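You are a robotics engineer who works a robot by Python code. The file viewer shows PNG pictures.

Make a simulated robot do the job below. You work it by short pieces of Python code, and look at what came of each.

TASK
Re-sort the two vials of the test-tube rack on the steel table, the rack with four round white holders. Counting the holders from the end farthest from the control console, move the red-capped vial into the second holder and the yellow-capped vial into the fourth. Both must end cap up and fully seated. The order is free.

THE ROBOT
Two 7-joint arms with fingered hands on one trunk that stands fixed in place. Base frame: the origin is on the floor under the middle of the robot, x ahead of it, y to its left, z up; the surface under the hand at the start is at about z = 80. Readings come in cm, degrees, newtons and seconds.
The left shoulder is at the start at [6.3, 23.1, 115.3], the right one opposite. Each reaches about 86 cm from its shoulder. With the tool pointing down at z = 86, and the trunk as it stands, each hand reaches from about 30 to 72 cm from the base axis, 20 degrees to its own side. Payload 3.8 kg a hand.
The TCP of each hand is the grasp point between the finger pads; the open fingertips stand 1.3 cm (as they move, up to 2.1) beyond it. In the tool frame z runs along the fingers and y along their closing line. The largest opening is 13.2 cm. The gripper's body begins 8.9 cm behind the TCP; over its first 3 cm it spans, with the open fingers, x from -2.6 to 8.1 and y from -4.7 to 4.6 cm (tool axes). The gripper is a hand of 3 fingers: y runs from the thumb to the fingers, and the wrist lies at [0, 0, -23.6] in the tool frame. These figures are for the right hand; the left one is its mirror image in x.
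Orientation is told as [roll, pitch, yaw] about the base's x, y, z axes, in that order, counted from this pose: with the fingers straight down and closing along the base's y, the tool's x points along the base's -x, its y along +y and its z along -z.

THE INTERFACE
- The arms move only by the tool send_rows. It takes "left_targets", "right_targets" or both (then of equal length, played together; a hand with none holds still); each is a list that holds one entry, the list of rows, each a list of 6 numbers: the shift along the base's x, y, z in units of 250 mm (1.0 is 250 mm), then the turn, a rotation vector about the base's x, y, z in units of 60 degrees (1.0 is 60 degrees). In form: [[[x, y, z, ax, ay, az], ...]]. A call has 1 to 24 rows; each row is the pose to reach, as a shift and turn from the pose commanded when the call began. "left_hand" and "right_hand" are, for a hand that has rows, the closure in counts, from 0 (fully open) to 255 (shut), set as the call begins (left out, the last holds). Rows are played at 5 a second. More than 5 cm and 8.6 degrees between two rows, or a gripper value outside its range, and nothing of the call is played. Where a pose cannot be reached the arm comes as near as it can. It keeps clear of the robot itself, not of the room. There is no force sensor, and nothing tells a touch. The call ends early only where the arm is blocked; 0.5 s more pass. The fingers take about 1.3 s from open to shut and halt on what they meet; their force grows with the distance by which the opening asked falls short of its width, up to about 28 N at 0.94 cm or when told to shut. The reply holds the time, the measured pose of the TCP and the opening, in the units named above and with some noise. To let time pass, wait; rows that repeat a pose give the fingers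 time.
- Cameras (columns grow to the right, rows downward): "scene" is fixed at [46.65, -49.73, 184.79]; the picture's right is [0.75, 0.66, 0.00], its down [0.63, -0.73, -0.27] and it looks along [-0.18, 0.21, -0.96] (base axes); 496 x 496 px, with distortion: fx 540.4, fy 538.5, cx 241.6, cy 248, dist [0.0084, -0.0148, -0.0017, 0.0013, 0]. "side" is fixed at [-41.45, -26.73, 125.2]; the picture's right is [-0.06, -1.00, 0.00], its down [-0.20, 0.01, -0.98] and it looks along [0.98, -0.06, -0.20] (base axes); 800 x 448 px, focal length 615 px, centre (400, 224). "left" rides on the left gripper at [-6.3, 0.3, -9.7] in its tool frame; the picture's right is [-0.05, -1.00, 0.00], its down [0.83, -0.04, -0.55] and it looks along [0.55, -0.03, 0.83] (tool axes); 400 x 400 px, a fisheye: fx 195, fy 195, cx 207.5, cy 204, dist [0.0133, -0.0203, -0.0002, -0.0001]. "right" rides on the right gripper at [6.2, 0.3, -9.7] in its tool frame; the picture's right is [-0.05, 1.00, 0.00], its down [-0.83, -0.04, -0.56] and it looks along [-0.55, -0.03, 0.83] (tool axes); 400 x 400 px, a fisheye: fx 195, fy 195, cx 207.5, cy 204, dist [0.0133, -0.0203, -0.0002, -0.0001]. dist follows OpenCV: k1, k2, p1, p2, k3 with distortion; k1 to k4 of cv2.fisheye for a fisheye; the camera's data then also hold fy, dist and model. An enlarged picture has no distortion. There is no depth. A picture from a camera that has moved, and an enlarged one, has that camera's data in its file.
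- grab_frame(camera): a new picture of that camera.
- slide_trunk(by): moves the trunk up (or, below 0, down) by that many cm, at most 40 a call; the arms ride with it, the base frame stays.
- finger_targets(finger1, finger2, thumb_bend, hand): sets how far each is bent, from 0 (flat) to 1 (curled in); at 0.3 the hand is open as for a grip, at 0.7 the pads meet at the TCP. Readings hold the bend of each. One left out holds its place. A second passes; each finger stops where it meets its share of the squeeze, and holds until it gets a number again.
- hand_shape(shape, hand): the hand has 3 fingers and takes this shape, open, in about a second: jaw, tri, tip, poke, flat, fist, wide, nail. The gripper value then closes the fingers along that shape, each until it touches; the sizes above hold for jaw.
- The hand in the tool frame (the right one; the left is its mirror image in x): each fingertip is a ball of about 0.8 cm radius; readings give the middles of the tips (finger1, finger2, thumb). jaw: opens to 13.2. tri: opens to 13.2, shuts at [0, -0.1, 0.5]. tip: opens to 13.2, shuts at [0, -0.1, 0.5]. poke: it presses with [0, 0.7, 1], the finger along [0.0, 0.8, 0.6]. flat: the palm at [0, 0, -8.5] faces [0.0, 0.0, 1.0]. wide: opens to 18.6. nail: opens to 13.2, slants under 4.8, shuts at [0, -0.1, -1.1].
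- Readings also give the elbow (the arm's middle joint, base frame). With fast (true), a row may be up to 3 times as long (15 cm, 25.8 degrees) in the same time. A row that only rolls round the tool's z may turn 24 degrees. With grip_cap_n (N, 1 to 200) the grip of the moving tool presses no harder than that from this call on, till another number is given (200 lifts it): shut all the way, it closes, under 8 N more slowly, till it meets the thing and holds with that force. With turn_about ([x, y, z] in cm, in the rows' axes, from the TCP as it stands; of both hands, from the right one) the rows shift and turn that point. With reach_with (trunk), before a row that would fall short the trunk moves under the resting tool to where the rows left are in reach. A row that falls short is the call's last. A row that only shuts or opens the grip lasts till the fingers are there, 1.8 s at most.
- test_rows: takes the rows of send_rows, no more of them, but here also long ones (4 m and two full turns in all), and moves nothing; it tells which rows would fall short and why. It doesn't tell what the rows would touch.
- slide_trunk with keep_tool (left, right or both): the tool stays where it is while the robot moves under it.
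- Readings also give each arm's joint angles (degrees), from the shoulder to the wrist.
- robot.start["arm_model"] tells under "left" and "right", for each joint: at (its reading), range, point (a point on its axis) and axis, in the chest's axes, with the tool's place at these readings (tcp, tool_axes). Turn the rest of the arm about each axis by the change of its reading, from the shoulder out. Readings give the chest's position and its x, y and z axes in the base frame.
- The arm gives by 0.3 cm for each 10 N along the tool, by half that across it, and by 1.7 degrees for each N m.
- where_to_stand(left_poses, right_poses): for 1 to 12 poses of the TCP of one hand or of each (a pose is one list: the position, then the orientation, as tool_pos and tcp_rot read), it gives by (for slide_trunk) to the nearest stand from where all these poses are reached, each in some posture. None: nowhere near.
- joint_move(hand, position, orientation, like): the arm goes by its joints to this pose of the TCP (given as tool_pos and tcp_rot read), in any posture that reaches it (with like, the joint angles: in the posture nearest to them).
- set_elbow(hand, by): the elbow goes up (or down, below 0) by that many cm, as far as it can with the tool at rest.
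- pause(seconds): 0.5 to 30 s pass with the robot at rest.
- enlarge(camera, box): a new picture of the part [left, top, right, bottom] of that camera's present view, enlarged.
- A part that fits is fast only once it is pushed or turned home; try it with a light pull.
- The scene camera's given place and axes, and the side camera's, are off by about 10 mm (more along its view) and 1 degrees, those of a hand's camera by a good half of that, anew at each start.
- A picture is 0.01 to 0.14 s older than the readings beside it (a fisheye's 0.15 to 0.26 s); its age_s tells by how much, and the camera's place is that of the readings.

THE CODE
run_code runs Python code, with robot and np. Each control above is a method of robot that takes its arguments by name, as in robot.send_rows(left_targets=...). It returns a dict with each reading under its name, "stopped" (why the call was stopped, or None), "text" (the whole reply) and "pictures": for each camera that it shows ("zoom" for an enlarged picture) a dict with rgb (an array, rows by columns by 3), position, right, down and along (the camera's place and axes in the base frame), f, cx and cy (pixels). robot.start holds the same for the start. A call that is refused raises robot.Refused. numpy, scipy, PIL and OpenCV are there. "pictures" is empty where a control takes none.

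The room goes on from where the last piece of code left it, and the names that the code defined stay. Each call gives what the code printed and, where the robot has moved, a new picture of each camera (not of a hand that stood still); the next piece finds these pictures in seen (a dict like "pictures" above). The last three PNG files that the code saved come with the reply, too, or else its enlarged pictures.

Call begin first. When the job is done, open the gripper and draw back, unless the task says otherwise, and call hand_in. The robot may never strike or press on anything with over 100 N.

Request:
begin()

```text
The code runs in /workdir/runs/start0.
time: 0.0
left_tool_pos: [30.04, -5.23, 122.71]
left_tcp_rot: [0.1, 0.1, 0.2]
left_finger_gap: 13.19
left_shape: jaw
left_bend: [0.3, 0.3, 0.3]
left_fingertips: [[-1.21, 7.38, 0.51], [1.17, 7.39, 0.51], [0.03, -7.46, 0.42]]
left_joint angles: [154.1, 38.9, -74.4, 89.4, -43.6, 100.5, 1.3]
left_elbow: [28.55, 23.58, 138.89]
right_tool_pos: [30.02, -45.04, 118.21]
right_tcp_rot: [-0.1, 0.0, 0.1]
right_finger_gap: 13.18
right_shape: jaw
right_bend: [0.3, 0.3, 0.3]
right_fingertips: [[1.22, 7.41, 0.49], [-1.21, 7.48, 0.52], [-0.07, -7.46, 0.32]]
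right_joint angles: [135.6, 16.3, 74.1, 106.4, 55.4, 112.2, -16.4]
right_elbow: [35.32, -18.5, 129.33]
trunk travel left (down, up): [-42.5, 5.7]
chest position: [2.33, -0.04, 112.72]
chest axes: [[0.9395, 0.0002, -0.3425], [-0.0002, 1.0, 0.0], [0.3425, 0.0001, 0.9395]]
at 0 s; pictures: scene, right, left, side
```

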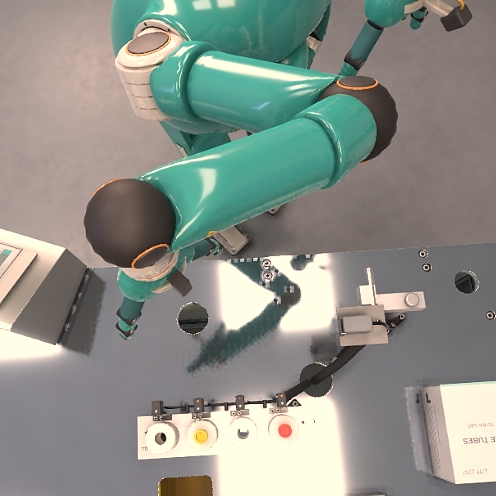

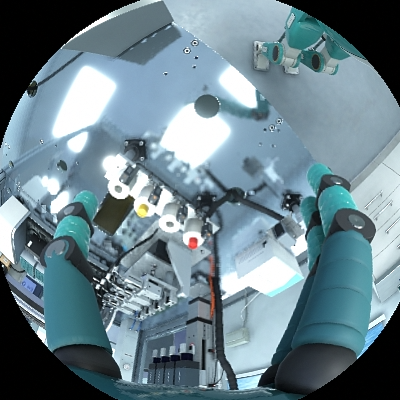

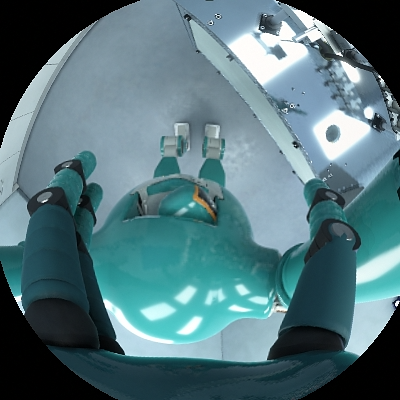

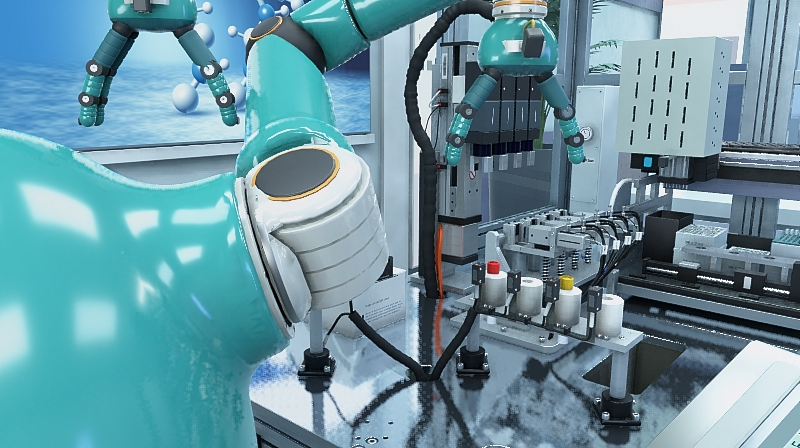

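```python
import numpy as np, cv2
from PIL import Image
print(robot.start.keys())
for k,v in robot.start['pictures'].items():
    print(k,{a:(b if a!='rgb' else b.shape) for a,b in v.items()})
print(robot.start['arm_model'])
z1=robot.enlarge(camera='scene',box=[120,360,340,496])
z2=robot.enlarge(camera='side',box=[440,220,680,440])
for z in (z1,z2):
    v=z['pictures']['zoom']; print({a:(b if a!='rgb' else b.shape) for a,b in v.items()})
```

```text
dict_keys(['stopped', 'text', 'time', 'left_tool_pos', 'left_tcp_rot', 'left_finger_gap', 'left_shape', 'left_bend', 'left_fingertips', 'left_joint angles', 'left_elbow', 'right_tool_pos', 'right_tcp_rot', 'right_finger_gap', 'right_shape', 'right_bend', 'right_fingertips', 'right_joint angles', 'right_elbow', 'trunk travel left (down, up)', 'chest position', 'chest axes', 'pictures', 'arm_model'])
scene {'position': array([ 46.65, -49.73, 184.79]), 'right': array([0.7545, 0.6563, 0.    ]), 'down': array([ 0.6314, -0.7259, -0.2726]), 'along': array([-0.1789,  0.2057, -0.9621]), 'f': 540.4, 'cx': 241.6, 'cy': 248.0, 'fy': 538.5, 'dist': array([ 0.0084, -0.0148, -0.0017,  0.0013,  0.    ]), 'model': 'radial', 'age_s': 0.095, 'rgb': (496, 496, 3)}
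right {'position': array([ 23.84, -44.69, 128.02]), 'right': array([5.120e-02, 9.987e-01, 4.000e-04]), 'down': array([ 0.8302, -0.0427,  0.5558]), 'along': array([ 0.5551, -0.0282, -0.8313]), 'f': 195.0, 'cx': 207.5, 'cy': 204.0, 'fy': 195.0, 'dist': array([ 0.0133, -0.0203, -0.0002, -0.0001]), 'model': 'fisheye', 'age_s': 0.166, 'rgb': (400, 400, 3)}
left {'position': array([ 36.35,  -4.9 , 132.54]), 'right': array([ 5.270e-02, -9.986e-01, -2.000e-04]), 'down': array([-0.8294, -0.0438,  0.5568]), 'along': array([-0.5561, -0.0292, -0.8306]), 'f': 195.0, 'cx': 207.5, 'cy': 204.0, 'fy': 195.0, 'dist': array([ 0.0133, -0.0203, -0.0002, -0.0001]), 'model': 'fisheye', 'age_s': 0.16, 'rgb': (400, 400, 3)}
side {'position': array([-41.45, -26.73, 125.2 ]), 'right': array([-0.0583, -0.9983,  0.    ]), 'down': array([-0.1974,  0.0115, -0.9803]), 'along': array([ 0.9786, -0.0572, -0.1978]), 'f': 615.4, 'cx': 400.0, 'cy': 224.0, 'age_s': 0.086, 'rgb': (448, 800, 3)}
{'left': {'at': [154.05, 38.94, -74.39, 89.4, -43.59, 100.5, 1.27], 'range': [[-66.0, 170.0], [-23.0, 147.0], [-147.0, 147.0], [2.0, 144.0], [-164.0, 164.0], [-115.0, 115.0], [-172.0, 172.0]], 'point': [[2.0, 17.39, 0.0], [2.89, 23.15, 3.7], [6.82, 24.18, 12.48], [15.74, 23.69, 33.41], [16.17, 14.67, 37.66], [14.52, -5.22, 40.98], [16.4, -5.22, 35.81]], 'axis': [[0.0, -0.9553, -0.2955], [-0.8992, -0.1293, 0.418], [-0.4064, -0.1072, -0.9074], [0.9097, -0.1407, -0.3908], [0.0815, 0.9831, -0.1642], [0.9397, -0.0209, 0.3414], [-0.3415, -0.0001, 0.9399]], 'slides': [False, False, False, False, False, False, False], 'tcp': [22.59, -5.22, 18.76], 'tool_axes': [[-0.9399, -0.0013, -0.3415], [-0.0012, 1.0, -0.0003], [0.3415, 0.0001, -0.9399]]}, 'right': {'at': [135.63, 16.32, 74.12, 106.42, 55.42, 112.18, -16.45], 'range': [[-66.0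, 170.0], [-23.0, 147.0], [-147.0, 147.0], [2.0, 144.0], [-164.0, 164.0], [-115.0, 115.0], [-172.0, 172.0]], 'point': [[2.0, -17.39, 0.0], [3.43, -23.26, 3.34], [10.19, -21.07, 9.9], [25.42, -18.52, 26.62], [23.68, -27.05, 31.47], [16.08, -45.02, 36.85], [17.97, -45.03, 31.69]], 'axis': [[0.0, -0.9553, 0.2955], [0.7148, -0.2067, -0.6681], [0.6993, 0.2258, 0.6783], [0.6905, -0.4592, -0.5589], [-0.3754, -0.8879, 0.2658], [0.901, -0.2823, 0.3294], [0.3431, -0.0011, -0.9393]], 'slides': [False, False, False, False, False, False, False], 'tcp': [24.19, -45.05, 14.65], 'tool_axes': [[-0.9393, -0.0008, -0.3431], [-0.0004, 1.0, -0.0013], [0.3431, -0.0011, -0.9393]]}}
{'position': array([ 46.65, -49.73, 184.79]), 'right': array([0.7545, 0.6563, 0.    ]), 'down': array([ 0.6314, -0.7259, -0.2726]), 'along': array([-0.1789,  0.2057, -0.9621]), 'f': 1217.1, 'cx': 274.4, 'cy': -80.5, 'age_s': 0.095, 'rgb': (496, 496, 3)}
{'position': array([-41.45, -26.73, 125.2 ]), 'right': array([-0.0583, -0.9983,  0.    ]), 'down': array([-0.1974,  0.0115, -0.9803]), 'along': array([ 0.9786, -0.0572, -0.1978]), 'f': 1253.2, 'cx': 74.2, 'cy': 8.1, 'age_s': 0.086, 'rgb': (448, 800, 3)}
at 0 s; pictures: 002_zoom.png, 003_zoom.png
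```

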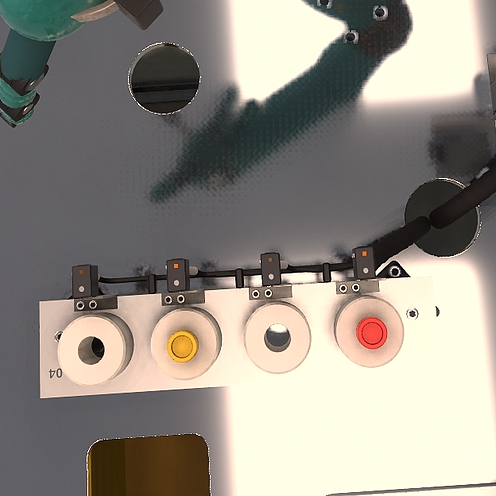

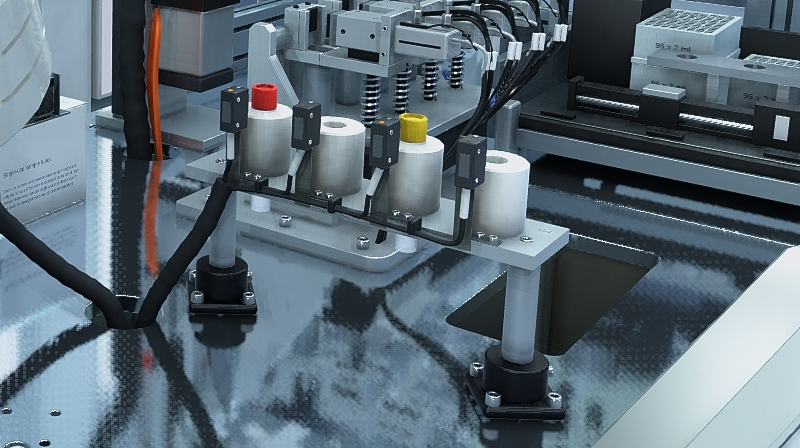

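```python
def ray(p,u,v):
    fx=p['f']; fy=p.get('fy',fx)
    K=np.array([[fx,0,p['cx']],[0,fy,p['cy']],[0,0,1]])
    m=p.get('model')
    if m=='fisheye':
        xd=(u-p['cx'])/fx; yd=(v-p['cy'])/fy; td=np.hypot(xd,yd); k=p['dist']; t=td
        for _ in range(20):
            t=td/(1+k[0]*t**2+k[1]*t**4+k[2]*t**6+k[3]*t**8)
        d=np.array([np.sin(t)*xd/max(td,1e-9),np.sin(t)*yd/max(td,1e-9),np.cos(t)])
    elif m=='radial':
        q=cv2.undistortPoints(np.array([[[u,v]]],float),K,np.array(p['dist']))[0,0]; d=np.array([q[0],q[1],1])
    else:
        d=np.array([(u-p['cx'])/fx,(v-p['cy'])/fy,1])
    w=d[0]*np.array(p['right'])+d[1]*np.array(p['down'])+d[2]*np.array(p['along'])
    return np.array(p['position'],float),w/np.linalg.norm(w)
def proj(p,X):
    d=np.array(X,float)-p['position']; c=np.array([d@p['right'],d@p['down'],d@p['along']])
    fx=p['f']; fy=p.get('fy',fx); m=p.get('model')
    if m=='fisheye':
        r=np.hypot(c[0],c[1]); t=np.arctan2(r,c[2]); k=p['dist']; td=t*(1+k[0]*t**2+k[1]*t**4+k[2]*t**6+k[3]*t**8)
        return np.array([p['cx']+fx*td*c[0]/r,p['cy']+fy*td*c[1]/r])
    if m=='radial':
        K=np.array([[fx,0,p['cx']],[0,fy,p['cy']],[0,0,1]])
        return cv2.projectPoints(c[None],np.zeros(3),np.zeros(3),K,np.array(p['dist']))[0][0,0]
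    return np.array([p['cx']+fx*c[0]/c[2],p['cy']+fy*c[1]/c[2]])
def tri(rays):
    A=np.zeros((3,3));b=np.zeros(3)
    for o,d in rays:
        M=np.eye(3)-np.outer(d,d);A+=M;b+=M@o
    X=np.linalg.solve(A,b)
    return X,[round(float(np.linalg.norm(np.cross(X-o,d))),2) for o,d in rays]
def onz(p,u,v,z):
    o,d=ray(p,u,v); return o+d*(z-o[2])/d[2]
A=z1['pictures']['zoom'];B=z2['pictures']['zoom']
for n,a,b in [('red',(372,331),(264,87)),('h2',(278,335),(338,125)),('yel',(182,345),(413,118)),('h4',(91,349),(497,160))]:
    print(n,tri([ray(A,*a),ray(B,*b)]))
z3=robot.enlarge(camera='scene',box=[0,200,160,360])
z4=robot.enlarge(camera='side',box=[465,245,640,345])
z5=robot.enlarge(camera='right',box=[90,140,230,280])
```

```text
red (array([ 54.50157147, -48.12643844,  99.13716631]), [0.57, 0.57])
h2 (array([ 49.95974696, -52.74601539,  97.2901781 ]), [0.33, 0.33])
yel (array([ 45.53852099, -57.21882703,  99.09444164]), [0.46, 0.46])
h4 (array([ 41.00573201, -61.73746827,  97.2918475 ]), [0.36, 0.36])
at 0 s; pictures: 004_zoom.png, 005_zoom.png, 006_zoom.png
```

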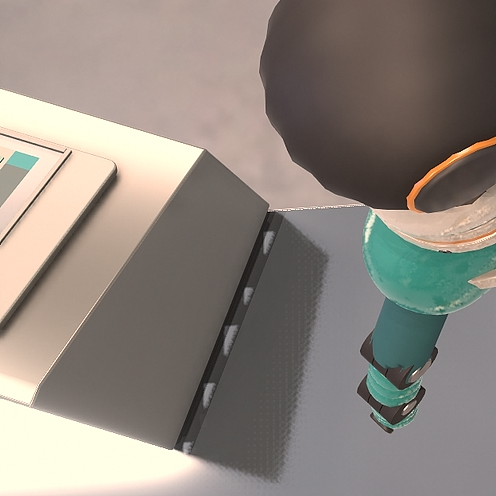

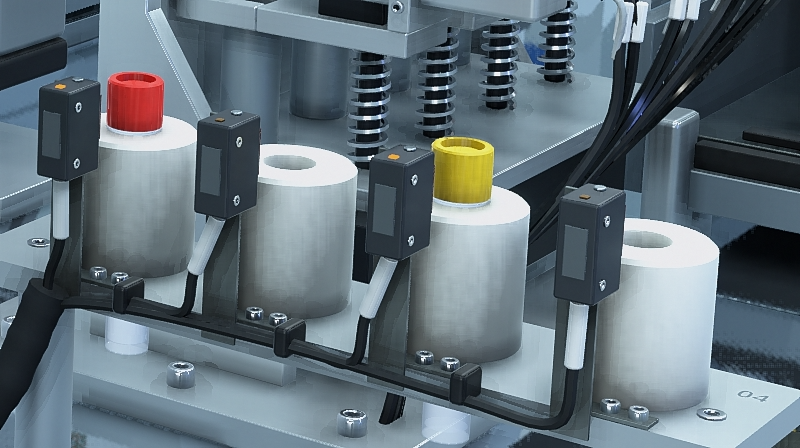

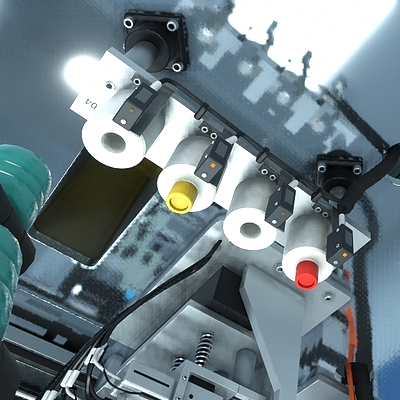

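```python
from scipy.spatial.transform import Rotation as Rot
R0=np.diag([-1.,1,-1])
def Rm(rpy): return Rot.from_euler('xyz',rpy,degrees=True).as_matrix()@R0
cmd={'right':[np.array([30.,-45.04,118.2]),Rm([0,0,0])],'left':[np.array(robot.start['left_tool_pos']),Rm(robot.start['left_tcp_rot'])]}
last=robot.start
def rows_to(hand,pos,rpy=None,step=3.0,astep=6.0,hold=0):
    p0,Ra=cmd[hand]; pos=np.array(pos,float); Rb=Ra if rpy is None else Rm(rpy)
    rv=Rot.from_matrix(Rb@Ra.T).as_rotvec(degrees=True); d=pos-p0
    n=int(max(1,np.ceil(np.linalg.norm(d)/step),np.ceil(np.linalg.norm(rv)/astep)))
    rows=[list(np.r_[d*i/n/25,rv*i/n/60]) for i in range(1,n+1)]
    return rows+[rows[-1]]*hold,pos,Rb
def show(r,hand='right'):
    print('t',r['time'],'stopped',r['stopped'],'pos',r[hand+'_tool_pos'],'rot',r[hand+'_tcp_rot'],'gap',r[hand+'_finger_gap'],'J',r[hand+'_joint angles'],'elb',r[hand+'_elbow'])
def go(pos,rpy=None,hand='right',step=3.0,astep=6.0,hold=0,grip=None,quiet=False,**kw):
    global last
    rows,pos,Rb=rows_to(hand,pos,rpy,step,astep,hold)
    assert len(rows)<=24,len(rows)
    a={hand+'_targets':[[[float(x) for x in r] for r in rows]]}
    if grip is not None: a[hand+'_hand']=grip
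    r=robot.send_rows(**a,**kw); last=r
    if r['stopped']:
        print('STOPPED',r['text']); cmd[hand]=[np.array(r[hand+'_tool_pos']),Rm(r[hand+'_tcp_rot'])]
    else: cmd[hand]=[pos,Rb]
    if not quiet: show(r,hand)
    return r
print(robot.where_to_stand(right_poses=[[54.5,-48.1,98.5,0,0,-45],[54.5,-48.1,112,0,0,-45],[41,-61.7,98.5,0,0,-45],[41,-61.7,112,0,0,-45]])['text'])
rows,_,_=rows_to('right',[42,-52,116],[0,0,-45])
print(robot.test_rows(right_targets=[rows])['text'])
r=go([42,-52,116],[0,0,-45])
print(r['text'])
```

```text
by: 0.0
every row is in reach
right fingertips at the last pose, as now bent (base frame): [[46.4, -45.9, 115.6], [48.1, -47.6, 115.6], [36.8, -57.3, 115.7]]
t 2.1 stopped None pos [41.97, -52.11, 116.16] rot [-0.3, 0.0, -45.0] gap 13.18 J [139.2, 26.9, 94.8, 78.0, 61.3, 102.9, 55.4] elb [34.09, -24.09, 132.01]
time: 2.1
left_tool_pos: [30.04, -5.22, 122.71]
left_tcp_rot: [0.1, 0.1, 0.2]
left_finger_gap: 13.19
left_shape: jaw
left_bend: [0.3, 0.3, 0.3]
left_fingertips: [[-1.21, 7.38, 0.51], [1.17, 7.39, 0.51], [0.03, -7.46, 0.42]]
left_joint angles: [153.4, 39.0, -74.5, 89.7, -43.8, 100.1, 1.2]
left_elbow: [28.31, 23.69, 138.81]
right_tool_pos: [41.97, -52.11, 116.16]
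right_tcp_rot: [-0.3, 0.0, -45.0]
right_finger_gap: 13.18
right_shape: jaw
right_bend: [0.3, 0.3, 0.3]
right_fingertips: [[1.22, 7.41, 0.49], [-1.21, 7.48, 0.52], [-0.07, -7.46, 0.32]]
right_joint angles: [139.2, 26.9, 94.8, 78.0, 61.3, 102.9, 55.4]
right_elbow: [34.09, -24.09, 132.01]
right joints allow a turn about the tool's z of: [120.0, -250.0]
trunk travel left (down, up): [-42.5, 5.7]
chest position: [2.13, 0.08, 113.11]
chest axes: [[0.942, 0.0, -0.3355], [0.0, 1.0, 0.0], [0.3355, 0.0, 0.942]]
at 2 s; pictures: scene, right, side
```

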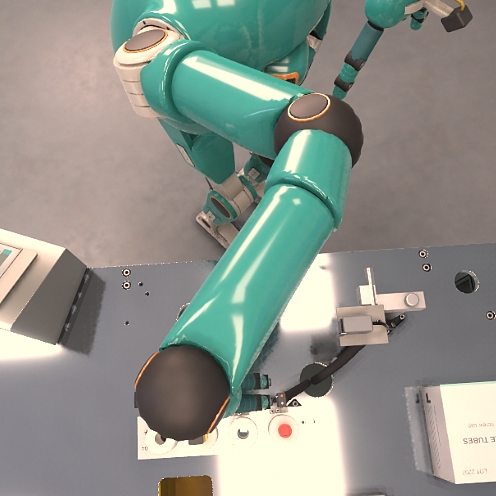

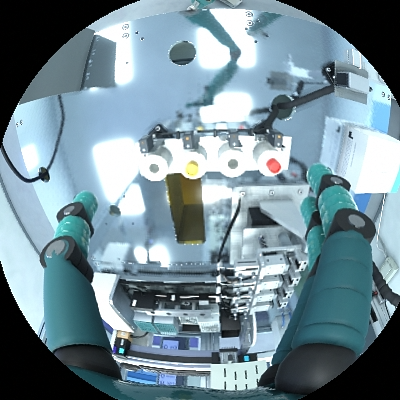

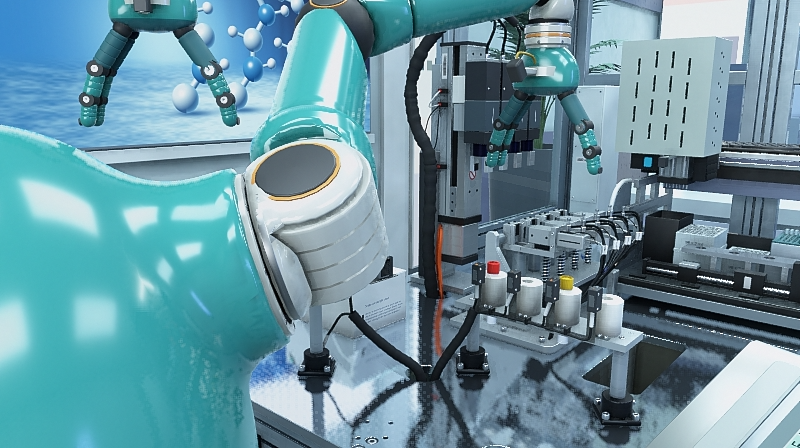

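```python
views=[]
def snap(cam,box,name=None):
    z=robot.enlarge(camera=cam,box=[int(b) for b in box]); p=z['pictures']['zoom']
    if name: Image.fromarray(p['rgb']).save(name)
    return p,z
def hv(box):
    p,z=snap('right',box)
    views.append(dict(p=p,pos=np.array(z.get('right_tool_pos',last['right_tool_pos'])),rot=z.get('right_tcp_rot',last['right_tcp_rot'])))
    print(len(views)-1,{a:b for a,b in p.items() if a!='rgb'},views[-1]['pos'],views[-1]['rot'])
    return p
p=hv([130,85,300,255])
r=go([42,-52,116],grip=215,hold=3)
print(r['right_fingertips'],r['right_bend'])
p,_=snap('side',[480,70,620,190])
p,_=snap('right',[130,130,290,290])
```

```text
0 {'position': array([ 37.79, -47.28, 125.84]), 'right': array([ 0.7431,  0.6691, -0.0054]), 'down': array([ 0.5585, -0.6156,  0.556 ]), 'along': array([ 0.3687, -0.4162, -0.8312]), 'f': 369.1, 'cx': 179.2, 'cy': 288.4, 'age_s': 0.162} [ 41.97 -52.11 116.16] [-0.3, 0.0, -45.0]
t 5.0 stopped None pos [41.98, -52.12, 116.14] rot [-0.1, -0.2, -44.8] gap 2.08 J [139.2, 26.8, 94.8, 78.2, 61.4, 102.8, 55.2] elb [34.52, -24.3, 131.8]
[[1.25, 1.77, 0.48], [-1.24, 1.82, 0.45], [0.02, -1.97, 0.41]] [0.64, 0.64, 0.64]
at 5 s; pictures: scene, right, side, 011_zoom.png, 013_zoom.png, 014_zoom.png
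```

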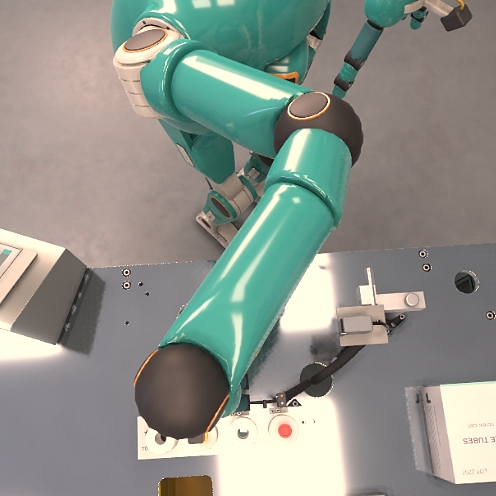

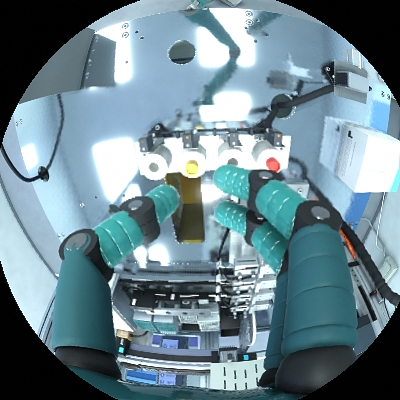

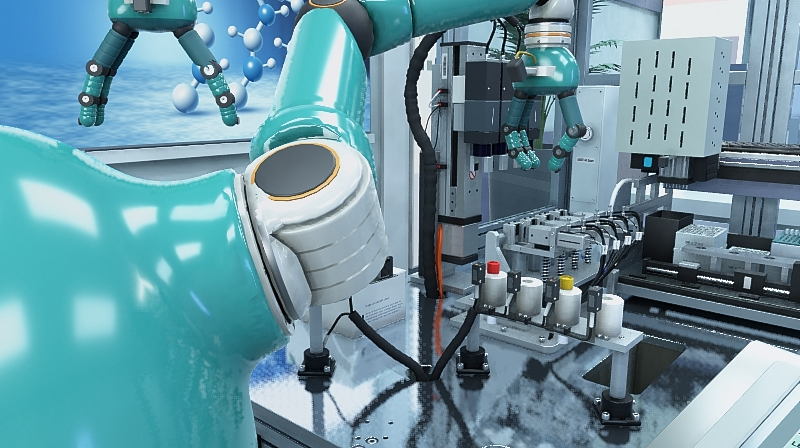

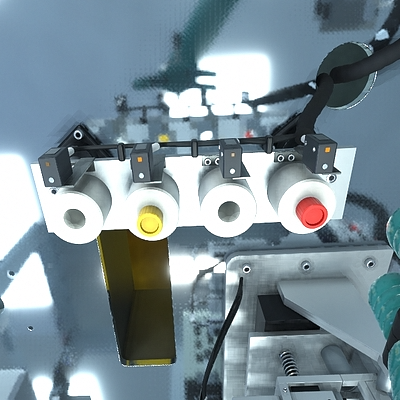

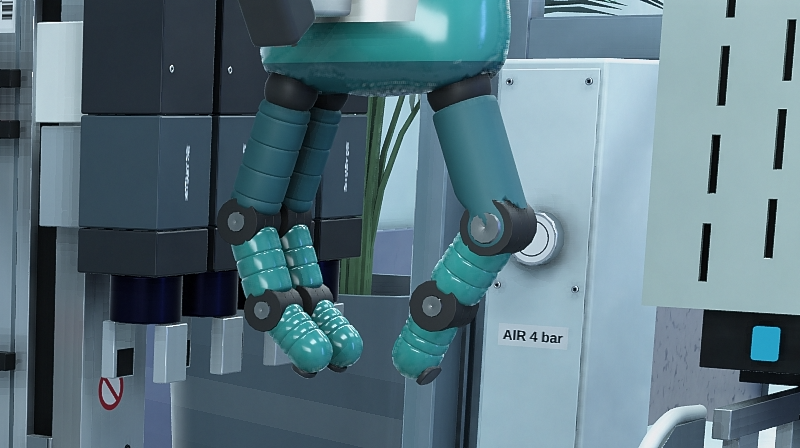

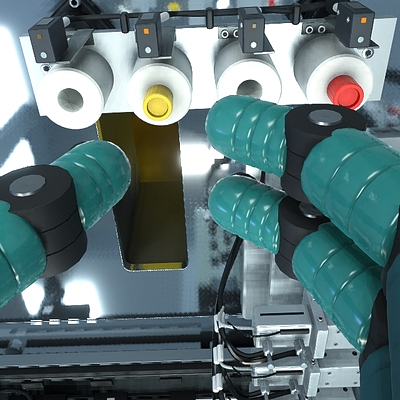

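```python
print('bracket',tri([ray(views[0]['p'],282,288),ray(B,262,26)]))
for n,a,b in [('red',(312,215),(264,87)),('h2',(228,211),(338,125)),('yel',(149,222),(413,118)),('h4',(71,217),(497,160))]:
    print(n,tri([ray(views[0]['p'],*a),ray(B,*b)]))
r=go([47,-54,112],[0,0,-45],grip=0,hold=3)
def boxfor(Xs,m=12):
    g=robot.grab_frame(camera='right'); p=g['pictures']['right']
    uv=np.array([proj(p,X) for X in Xs]); c=(uv.min(0)+uv.max(0))/2; h=(uv.max(0)-uv.min(0)).max()/2+m
    h=max(h,34); c=np.clip(c,h,400-h)
    return [c[0]-h,c[1]-h,c[0]+h,c[1]+h]
P={'red':np.array([54.5,-48.1,99.1]),'h2':np.array([50,-52.7,97.3]),'yel':np.array([45.5,-57.2,99.1]),'h4':np.array([41,-61.7,97.3])}
p=hv(boxfor([P['red'],P['h2']],28))
p=hv(boxfor([P['yel'],P['h4']],28))
```

```text
bracket (array([ 52.42189352, -49.89981867, 104.97174101]), [3.08, 3.08])
red (array([ 52.61485684, -47.96727058,  99.5896263 ]), [0.82, 0.82])
h2 (array([ 48.22544606, -52.54234595,  97.86270746]), [0.6, 0.6])
yel (array([ 43.69191759, -56.71307452,  99.79563942]), [0.62, 0.62])
h4 (array([ 39.17583534, -61.17931973,  98.13036286]), [0.62, 0.62])
t 6.4 stopped None pos [47.05, -53.98, 111.96] rot [-0.1, -0.2, -44.8] gap 13.21 J [133.0, 30.7, 99.4, 67.8, 67.2, 101.0, 62.6] elb [35.8, -26.83, 128.95]
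1 {'position': array([ 42.85, -49.27, 121.77]), 'right': array([ 0.7421,  0.6703, -0.0038]), 'down': array([ 0.5585, -0.6152,  0.5563]), 'along': array([ 0.3706, -0.4149, -0.8309]), 'f': 567.4, 'cx': 16.8, 'cy': 408.6, 'age_s': 0.163} [ 47.05 -53.98 111.96] [-0.1, -0.2, -44.8]
2 {'position': array([ 42.85, -49.27, 121.77]), 'right': array([ 0.7421,  0.6703, -0.0038]), 'down': array([ 0.5585, -0.6152,  0.5563]), 'along': array([ 0.3706, -0.4149, -0.8309]), 'f': 635.0, 'cx': 397.2, 'cy': 406.2, 'age_s': 0.163} [ 47.05 -53.98 111.96] [-0.1, -0.2, -44.8]
at 6 s; pictures: scene, right, side, 018_zoom.png, 020_zoom.png
```

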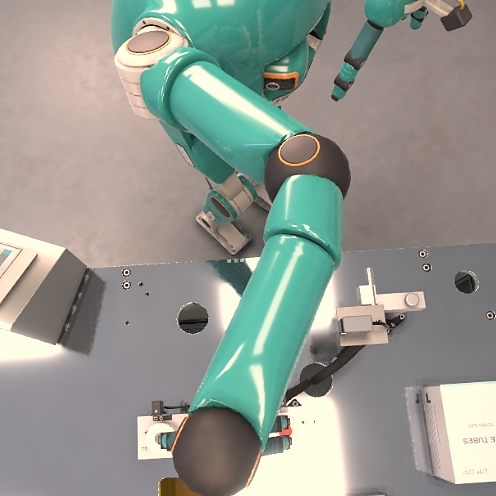

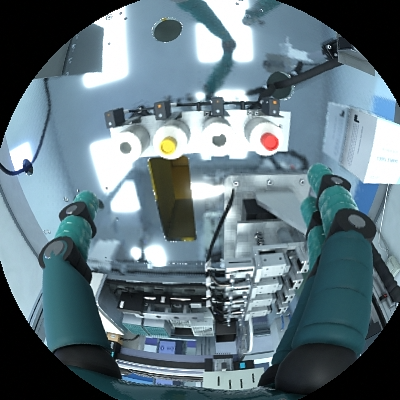

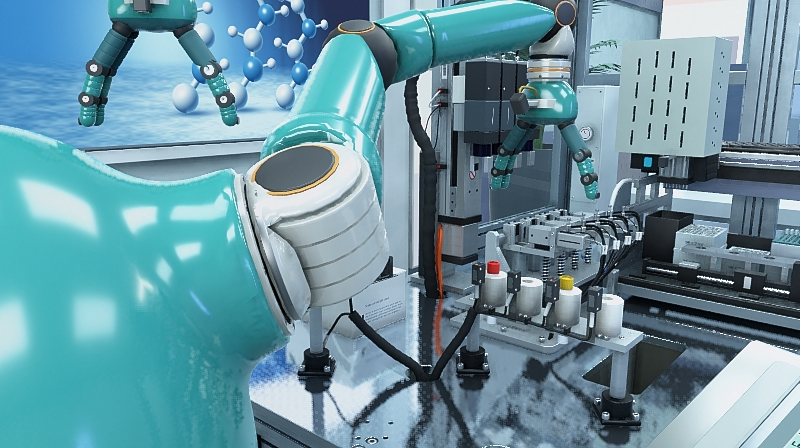

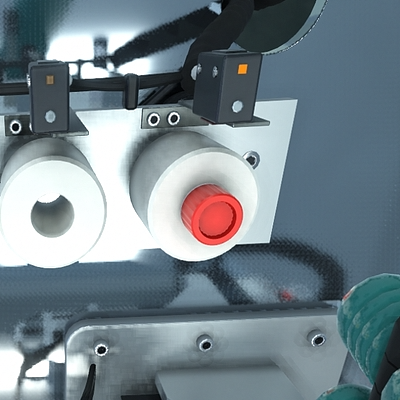

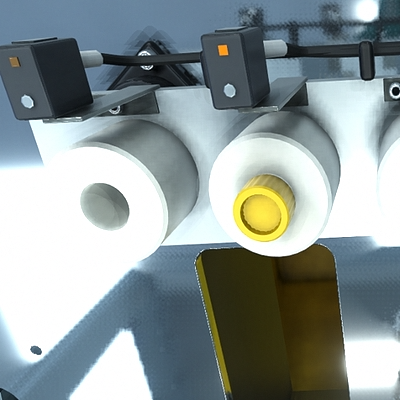

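```python
P={'red':np.array([53.3,-47.8,99.4]),'h2':np.array([48.8,-52.3,97.6]),'yel':np.array([44.3,-56.8,99.4]),'h4':np.array([39.8,-61.3,97.6])}
def pair():
    robot.pause(seconds=0.6)
    hv(boxfor([P['red'],P['h2']],26)); hv(boxfor([P['yel'],P['h4']],26))
go([49,-53,111],[0,0,-5],hold=1); pair()
go([45,-54,111],[0,0,-90],hold=1); pair()
go([46,-58,111],[0,0,-135],hold=1); pair()
def sheet(ims,name,cols=3):
    h,w=ims[0].shape[:2]; rows=(len(ims)+cols-1)//cols
    S=np.zeros((rows*h,cols*w,3),np.uint8)
    for i,im in enumerate(ims): S[i//cols*h:i//cols*h+im.shape[0],i%cols*w:i%cols*w+im.shape[1]]=im
    Image.fromarray(S).save(name)
sheet([v['p']['rgb'] for v in views[3:]],'s1.png',2)
```

```text
t 8.1 stopped None pos [48.99, -52.97, 111.08] rot [-0.1, 0.2, -5.1] gap 13.1 J [136.0, 31.1, 105.7, 64.9, 62.9, 97.6, 28.0] elb [35.61, -26.73, 129.37]
3 {'position': array([ 42.9 , -52.14, 120.7 ]), 'right': array([ 0.1418,  0.9899, -0.0021]), 'down': array([ 0.826 , -0.1172,  0.5514]), 'along': array([ 0.5455, -0.0799, -0.8343]), 'f': 723.5, 'cx': 85.1, 'cy': 403.7, 'age_s': 0.191} [ 48.99 -52.97 111.08] [-0.1, 0.2, -5.1]
4 {'position': array([ 42.9 , -52.14, 120.7 ]), 'right': array([ 0.1418,  0.9899, -0.0021]), 'down': array([ 0.826 , -0.1172,  0.5514]), 'along': array([ 0.5455, -0.0799, -0.8343]), 'f': 455.6, 'cx': 409.2, 'cy': 549.8, 'age_s': 0.191} [ 48.99 -52.97 111.08] [-0.1, 0.2, -5.1]
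t 12.2 stopped None pos [45.13, -54.01, 111.08] rot [0.0, -0.3, -90.1] gap 13.1 J [131.1, 28.8, 95.9, 74.4, 69.7, 102.0, 102.0] elb [36.11, -26.27, 127.58]
5 {'position': array([ 45.31, -47.69, 120.76]), 'right': array([ 9.986e-01, -5.250e-02, -6.000e-04]), 'down': array([-0.0432, -0.8284,  0.5584]), 'along': array([-0.0298, -0.5576, -0.8295]), 'f': 512.8, 'cx': 8.8, 'cy': 531.4, 'age_s': 0.166} [ 45.13 -54.01 111.08] [0.0, -0.3, -90.1]
6 {'position': array([ 45.31, -47.69, 120.76]), 'right': array([ 9.986e-01, -5.250e-02, -6.000e-04]), 'down': array([-0.0432, -0.8284,  0.5584]), 'along': array([-0.0298, -0.5576, -0.8295]), 'f': 892.2, 'cx': 297.2, 'cy': 319.1, 'age_s': 0.166} [ 45.13 -54.01 111.08] [0.0, -0.3, -90.1]
t 14.7 stopped None pos [46.09, -58.03, 110.98] rot [0.1, -0.1, -135.3] gap 13.1 J [128.2, 36.8, 95.1, 62.3, 73.0, 103.9, 150.6] elb [35.78, -31.03, 126.92]
7 {'position': array([ 50.63, -53.66, 120.72]), 'right': array([ 0.668 , -0.7442,  0.0021]), 'down': array([-0.6189, -0.554 ,  0.5568]), 'along': array([-0.4132, -0.3732, -0.8307]), 'f': 316.6, 'cx': 270.9, 'cy': 549.8, 'age_s': 0.177} [ 46.09 -58.03 110.98] [0.1, -0.1, -135.3]
8 {'position': array([ 50.63, -53.66, 120.72]), 'right': array([ 0.668 , -0.7442,  0.0021]), 'down': array([-0.6189, -0.554 ,  0.5568]), 'along': array([-0.4132, -0.3732, -0.8307]), 'f': 770.2, 'cx': 266.6, 'cy': 353.1, 'age_s': 0.177} [ 46.09 -58.03 110.98] [0.1, -0.1, -135.3]
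at 15 s; pictures: scene, right, side, s1.png
```

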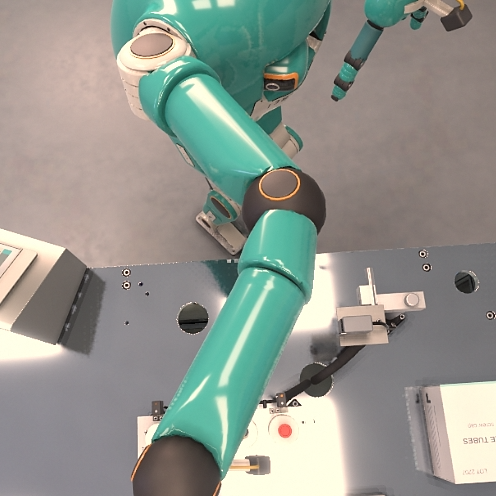

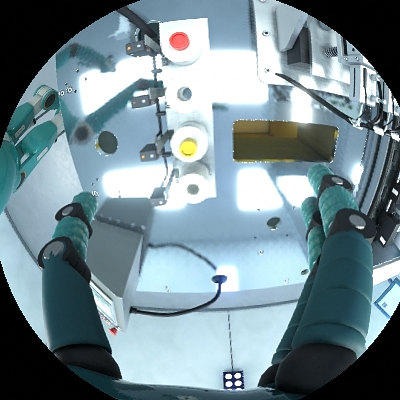

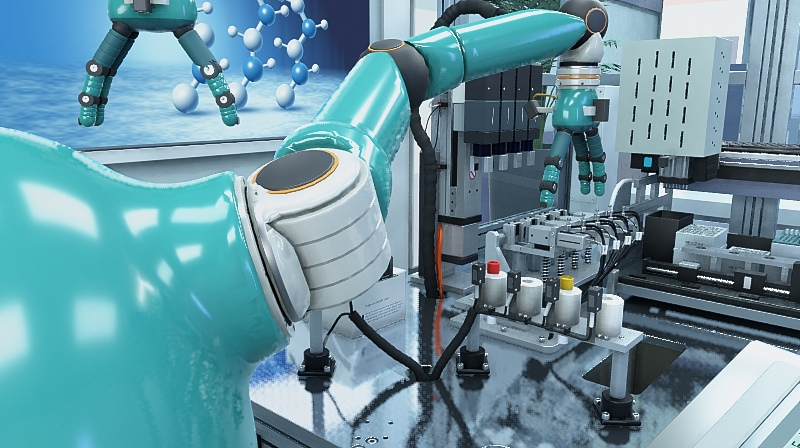

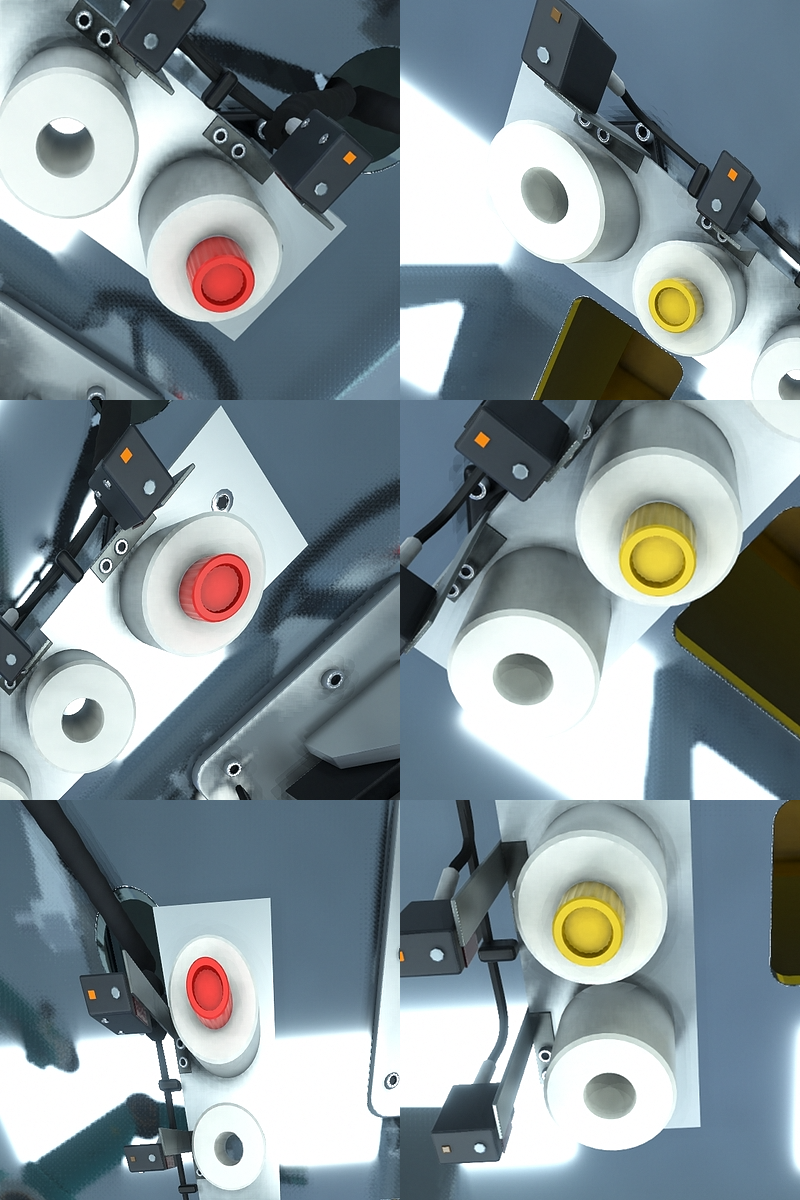

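```python
from scipy.optimize import least_squares
obs={0:dict(red=(312,215),h2=(228,211),yel=(149,222),h4=(71,217),L1=(327,151),L3=(145,159)),
1:dict(red=(217,219),h2=(53,215),L1=(242,69),L2=(50,79),S1=(235,105),S2=(50,116)),
2:dict(yel=(260,213),h4=(105,206),L3=(223,50),L4=(14,62),S3=(229,90),S4=(28,101)),
3:dict(red=(224,283),h2=(65,147),L1=(349,158),S1=(320,189),S2=(148,20)),
4:dict(yel=(272,306),h4=(143,195),L3=(333,174),S3=(316,205),L4=(156,15),S4=(143,54)),
5:dict(red=(220,187),h2=(83,320),L1=(126,55),S1=(150,86),S2=(10,259)),
6:dict(yel=(257,163),h4=(123,279),L3=(82,40),S3=(119,71)),
7:dict(red=(206,184),h2=(229,346),L1=(92,194),S1=(115,193),L2=(130,358),S2=(143,358)),
8:dict(yel=(187,131),h4=(209,295),S3=(38,155),L4=(45,350),S4=(81,348))}
grp={0:0,1:1,2:1,3:2,4:2,5:3,6:3,7:4,8:4}
def corr(p,he,dv=None):
    q=dict(p); C=np.array([p['right'],p['down'],p['along']]).T
    U,_,Vt=np.linalg.svd(C); C=U@Vt
    pos=np.array(p['position'])+C@he[:3]; C=C@Rot.from_rotvec(he[3:6],degrees=True).as_matrix()
    if dv is not None:
        pos=pos+dv[:3]; C=Rot.from_rotvec(dv[3:],degrees=True).as_matrix()@C
    q['position']=pos;q['right'],q['down'],q['along']=C.T
    return q
def BA(extra=None):
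    names=sorted({n for o in obs.values() for n in o})
    X0=[tri([ray(views[i]['p'],*o[n]) for i,o in obs.items() if n in o])[0] for n in names]
    ng=max(grp.values())+1
    def f(x):
        he=x[:6];dv=x[6:6+6*ng].reshape(-1,6);X=dict(zip(names,x[6+6*ng:].reshape(-1,3)))
        r=[]
        for i,o in obs.items():
            q=corr(views[i]['p'],he,dv[grp[i]])
            for n,uv in o.items(): r+=list((proj(q,X[n])-uv)/1.0)
        r+=list(he[:3]/0.5)+list(he[3:]/0.6)+list((dv[:,:3]/0.04).ravel())+list((dv[:,3:]/0.1).ravel())
        if extra: r+=extra(he)
        return np.array(r)
    s=least_squares(f,np.r_[np.zeros(6+6*ng),np.ravel(X0)])
    cov=np.linalg.inv(s.jac.T@s.jac); sd=np.sqrt(np.diag(cov))
    print('rms',np.sqrt(np.mean(s.fun**2)),'max',abs(s.fun).max(),'he',s.x[:6].round(2),sd[:6].round(2))
    X=dict(zip(names,s.x[6+6*ng:].reshape(-1,3)))
    for n,e in zip(names,sd[6+6*ng:].reshape(-1,3)): print(n,X[n].round(2),e.round(2))
    print(s.x[6:6+6*ng].reshape(-1,6).round(2))
    return s.x[:6],X
he,X=BA()
```

```text
rms 1.4403667899914538 max 7.9171555182882685 he [0.53 0.73 0.5  1.27 0.02 1.16] [0.09 0.29 0.42 0.21 0.27 0.39]
L1 [ 49.71 -45.23 100.67] [0.09 0.1  0.54]
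L2 [ 45.25 -49.45 100.79] [0.06 0.06 0.56]
L3 [ 40.97 -53.59 101.13] [0.06 0.06 0.55]
L4 [ 36.41 -58.02 100.48] [0.11 0.09 0.55]
S1 [ 50.43 -45.97 100.61] [0.09 0.1  0.55]
S2 [ 45.75 -50.2  100.97] [0.05 0.05 0.55]
S3 [ 41.55 -54.54 100.42] [0.06 0.05 0.54]
S4 [ 37.07 -58.86 100.28] [0.11 0.09 0.56]
h2 [ 48.89 -52.92  97.71] [0.06 0.05 0.57]
h4 [ 39.88 -61.6   97.52] [0.09 0.11 0.57]
red [ 53.28 -48.62  99.68] [0.11 0.09 0.55]
yel [ 44.4  -57.29  99.6 ] [0.05 0.06 0.55]
[[ 0.02 -0.03  0.02 -0.08 -0.09  0.11]
 [-0.05 -0.01 -0.02 -0.03  0.06  0.01]
 [ 0.02  0.04  0.03  0.05  0.05 -0.06]
 [-0.01  0.01 -0.04  0.07 -0.01 -0.02]
 [ 0.02 -0.01 -0.   -0.01 -0.03 -0.06]]
at 15 s; pictures: none, as the robot has not moved
```

```python
for i,o in obs.items():
    q=corr(views[i]['p'],he)
    print(i,{n:tuple((proj(q,X[n])-uv).round(1).tolist()) for n,uv in o.items()})
ims=[]
for i,o in obs.items():
    for n,uv in o.items():
        if n[0] in 'LS':
            im=np.pad(views[i]['p']['rgb'],((20,20),(20,20),(0,0)))[uv[1]:uv[1]+41,uv[0]:uv[0]+41]
            im=cv2.resize(im,None,fx=3,fy=3,interpolation=cv2.INTER_CUBIC); cv2.circle(im,(61,61),2,(0,255,0),-1); cv2.putText(im,f'{i}{n}',(2,14),0,0.5,(255,0,255),1); ims.append(im)
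sheet(ims,'s1.png',7)
```

```text
0 {'red': (2.1, 1.4), 'h2': (0.7, 0.6), 'yel': (0.0, 3.2), 'h4': (2.8, 1.6), 'L1': (-0.5, 0.0), 'L3': (-3.2, 3.0)}
1 {'red': (-1.5, -1.1), 'h2': (-1.9, -0.4), 'L1': (-2.6, -0.3), 'L2': (-2.4, -1.1), 'S1': (-1.0, 0.1), 'S2': (-6.4, -6.1)}
2 {'yel': (-2.1, 0.3), 'h4': (-2.7, -0.7), 'L3': (-0.9, -0.9), 'L4': (-1.5, -0.9), 'S3': (-2.5, -1.0), 'S4': (-2.6, -1.0)}
3 {'red': (2.0, 0.4), 'h2': (1.3, 0.1), 'L1': (1.9, -1.5), 'S1': (2.1, -2.1), 'S2': (4.8, 7.8)}
4 {'yel': (0.0, -1.6), 'h4': (2.5, -1.3), 'L3': (2.3, -1.3), 'S3': (-0.2, -2.9), 'L4': (1.0, -2.0), 'S4': (1.2, -1.2)}
5 {'red': (0.7, -1.7), 'h2': (0.1, -2.1), 'L1': (1.2, -0.3), 'S1': (-0.4, 0.1), 'S2': (-5.4, -0.9)}
6 {'yel': (-0.1, -3.5), 'h4': (-0.9, -1.7), 'L3': (-0.4, -2.1), 'S3': (1.6, -1.8)}
7 {'red': (1.1, 2.1), 'h2': (0.0, 0.9), 'L1': (-0.5, -2.4), 'S1': (0.6, -2.7), 'L2': (0.4, -0.8), 'S2': (3.6, 1.7)}
8 {'yel': (0.5, -0.8), 'h4': (1.7, 0.0), 'S3': (-0.2, -2.2), 'L4': (0.5, -0.7), 'S4': (0.4, -1.1)}
at 15 s; pictures: s1.png
```

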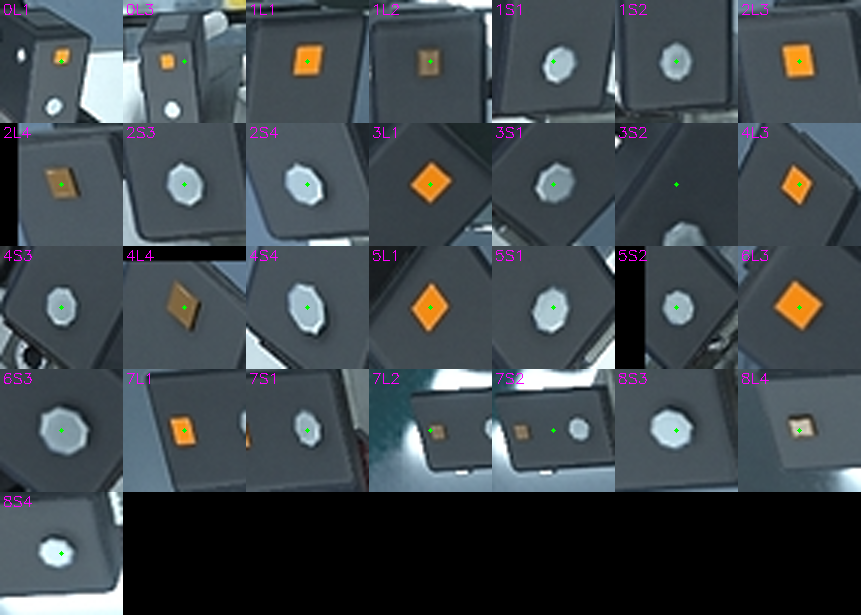

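```python
from scipy import ndimage as ndi
from scipy.optimize import minimize
obs[0]['L3']=(139,159);obs[0]['L1']=(327,149);obs[3]['S2']=(150,39);obs[7]['S2']=(152,358);obs[7]['L2']=(132,358)
def cen(im,uv,R=11):
    u,v=int(round(uv[0])),int(round(uv[1])); g=np.pad(im.astype(float).max(2),R,mode='edge')[v:v+2*R+1,u:u+2*R+1]
    th=(np.percentile(g,25)+g[R-1:R+2,R-1:R+2].mean())/2
    lab,n=ndi.label(g>th); m=ndi.binary_fill_holes(lab==lab[R,R]); c=ndi.center_of_mass(m)
    return np.array([u-R+c[1],v-R+c[0]])
def projN(p,Xs):
    d=Xs-p['position']; c=np.c_[d@p['right'],d@p['down'],d@p['along']]
    return np.c_[p['cx']+p['f']*c[:,0]/c[:,2],p['cy']+p.get('fy',p['f'])*c[:,1]/c[:,2]]
def fitcirc(p,c0,r0,dr=0.12,sgn=0,ch=None,it=3):
    im=p['rgb'].astype(float) if ch is None else ch[...,None].astype(float)
    c=np.array(c0,float);r=r0;an=np.linspace(0,2*np.pi,72,endpoint=False);t=np.linspace(-dr,dr,25)
    for k in range(it):
        pts=[]
        for a in an:
            e=np.array([np.cos(a),np.sin(a),0]); uv=projN(p,c+np.outer(r+t,e))
            if uv.min()<1 or uv[:,0].max()>im.shape[1]-2 or uv[:,1].max()>im.shape[0]-2: continue
            s=np.stack([ndi.map_coordinates(im[...,j],[uv[:,1],uv[:,0]],order=1) for j in range(im.shape[2])],1)
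            g=np.gradient(ndi.gaussian_filter1d(s,1,axis=0),axis=0)
            g=np.linalg.norm(g,axis=1) if sgn==0 else sgn*g.sum(1)
            j=g.argmax()
            if 0<j<len(t)-1: pts.append((c+(r+t[j])*e)[:2])
        pts=np.array(pts)
        s=least_squares(lambda x:np.linalg.norm(pts-x[:2],axis=1)-x[2],[c[0],c[1],r],loss='cauchy',f_scale=0.015)
        c[:2]=s.x[:2];r=s.x[2]
    return c,r,float(np.median(abs(s.fun))),len(pts)
ims=[]
for i,o in obs.items():
    q=corr(views[i]['p'],he); im=q['rgb'].copy()
    for n in o:
        if n[0] in 'LS':
            c=cen(q['rgb'],o[n],11 if i not in (0,7) else 6)
            if np.linalg.norm(c-o[n])<3.5: o[n]=tuple(c)
        else:
            c0=onz(q,*o[n],X[n][2])
            c,r,e,k=fitcirc(q,c0,0.88 if n[0]=='h' else 0.68,sgn=1)
            print(i,n,c.round(2),round(r,3),round(e,3),k,(proj(q,c)-o[n]).round(1))
            o[n]=tuple(proj(q,c))
            an=np.linspace(0,2*np.pi,24); 
            for u,v in projN(q,c+r*np.c_[np.cos(an),np.sin(an),0*an]): cv2.circle(im,(int(round(u)),int(round(v))),1,(0,255,0),-1)
    ims.append(im)
sheet(ims,'s1.png',3)
he,X=BA()
for i,o in obs.items():
    q=corr(views[i]['p'],he)
    print(i,{n:tuple((proj(q,X[n])-uv).round(1).tolist()) for n,uv in o.items()})
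```

```text
0 red [ 53.14 -48.61  99.68] 0.549 0.018 70 [1.1 0.2]
0 h2 [ 48.86 -52.92  97.71] 0.878 0.01 72 [0.5 0.4]
0 yel [ 44.3  -57.14  99.6 ] 0.566 0.015 68 [0.3 1. ]
0 h4 [ 39.74 -61.56  97.52] 0.912 0.06 65 [1.5 0.1]
1 red [ 53.39 -48.63  99.68] 0.709 0.0 72 [-0.  1.]
1 h2 [ 48.94 -52.92  97.71] 0.897 0.009 72 [-1.   0.5]
2 yel [ 44.49 -57.27  99.6 ] 0.706 0.002 72 [0.3 1.6]
2 h4 [ 39.97 -61.59  97.52] 0.893 0.01 72 [-0.5  0.6]
3 red [ 53.31 -48.7   99.68] 0.704 0.0 72 [-0.7  1.7]
3 h2 [ 48.9  -52.96  97.71] 0.904 0.001 72 [-0.1  0.7]
4 yel [ 44.48 -57.32  99.6 ] 0.709 0.001 72 [-0.1  0.7]
4 h4 [ 39.93 -61.68  97.52] 0.905 0.005 72 [1.2 0.6]
5 red [ 53.31 -48.71  99.68] 0.714 0.001 72 [1.2 1.3]
5 h2 [ 48.85 -53.    97.71] 0.913 0.01 72 [-0.8 -0. ]
6 yel [ 44.4  -57.36  99.6 ] 0.707 0.0 72 [ 0.1 -1. ]
6 h4 [ 39.89 -61.67  97.52] 0.901 0.0 72 [-0.3  0.4]
7 red [ 53.23 -48.66  99.68] 0.713 0.001 72 [1.2 4.2]
7 h2 [ 48.77 -52.94  97.71] 0.892 0.008 72 [-0.8  2.7]
8 yel [ 44.34 -57.32  99.6 ] 0.707 0.0 72 [0.1 1.5]
8 h4 [ 39.82 -61.59  97.52] 0.896 0.0 72 [0.4 1.1]
rms 0.3453151782594462 max 1.3743535604136956 he [ 0.69  0.35  0.24  0.38 -0.1   0.53] [0.1  0.29 0.42 0.22 0.27 0.4 ]
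L1 [ 49.69 -45.01 100.3 ] [0.09 0.1  0.55]
L2 [ 45.22 -49.38 100.33] [0.06 0.06 0.56]
L3 [ 40.78 -53.72 100.36] [0.06 0.06 0.55]
L4 [ 36.3  -58.12 100.32] [0.11 0.09 0.55]
S1 [ 50.43 -45.78 100.33] [0.09 0.1  0.55]
S2 [ 45.96 -50.15 100.34] [0.05 0.05 0.55]
S3 [ 41.51 -54.51 100.34] [0.06 0.05 0.54]
S4 [ 37.04 -58.88 100.34] [0.11 0.1  0.55]
h2 [ 48.85 -52.88  97.73] [0.06 0.05 0.57]
h4 [ 39.92 -61.64  97.64] [0.09 0.11 0.57]
red [ 53.33 -48.51  99.47] [0.11 0.09 0.55]
yel [ 44.42 -57.31  99.5 ] [0.05 0.06 0.55]
[[ 0.01 -0.01  0.   -0.03 -0.02  0.03]
 [-0.02 -0.02 -0.02 -0.04  0.05 -0.  ]
 [ 0.01  0.03  0.03  0.06 -0.02 -0.  ]
 [-0.01  0.   -0.02  0.03  0.02 -0.04]
 [ 0.02 -0.    0.01 -0.01 -0.03 -0.  ]]
0 {'red': (0.6, 0.9), 'h2': (-0.3, -0.3), 'yel': (-0.4, 1.5), 'h4': (1.3, 1.1), 'L1': (-0.6, -0.3), 'L3': (-0.1, -0.1)}
1 {'red': (-1.8, -0.4), 'h2': (-1.4, -0.3), 'L1': (-2.0, -0.3), 'L2': (-1.7, -0.2), 'S1': (-2.0, -0.2), 'S2': (-1.8, -0.3)}
2 {'yel': (-1.7, -0.2), 'h4': (-1.7, -0.3), 'L3': (-1.8, 0.1), 'L4': (-1.5, -0.2), 'S3': (-1.9, -0.2), 'S4': (-1.5, -0.2)}
3 {'red': (1.9, 0.5), 'h2': (2.0, 0.7), 'L1': (2.4, 0.9), 'S1': (2.4, 0.8), 'S2': (2.3, 0.5)}
4 {'yel': (1.2, 0.4), 'h4': (1.0, -0.1), 'L3': (1.8, 0.3), 'S3': (1.4, 0.4), 'L4': (1.3, 0.0), 'S4': (1.3, -0.0)}
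5 {'red': (-0.9, -0.2), 'h2': (-0.5, 0.0), 'L1': (-0.6, 0.1), 'S1': (-0.7, -0.1), 'S2': (-0.5, -0.2)}
6 {'yel': (-1.1, -1.2), 'h4': (-0.9, -1.3), 'L3': (-1.0, -0.8), 'S3': (-1.0, -0.9)}
7 {'red': (0.7, -0.8), 'h2': (0.4, -0.2), 'L1': (0.3, -0.9), 'S1': (0.6, -0.7), 'L2': (0.4, -0.4), 'S2': (0.5, -0.4)}
8 {'yel': (0.9, -0.6), 'h4': (1.1, -0.1), 'S3': (0.8, -0.6), 'L4': (0.7, -0.4), 'S4': (0.7, -0.4)}
at 15 s; pictures: s1.png
```

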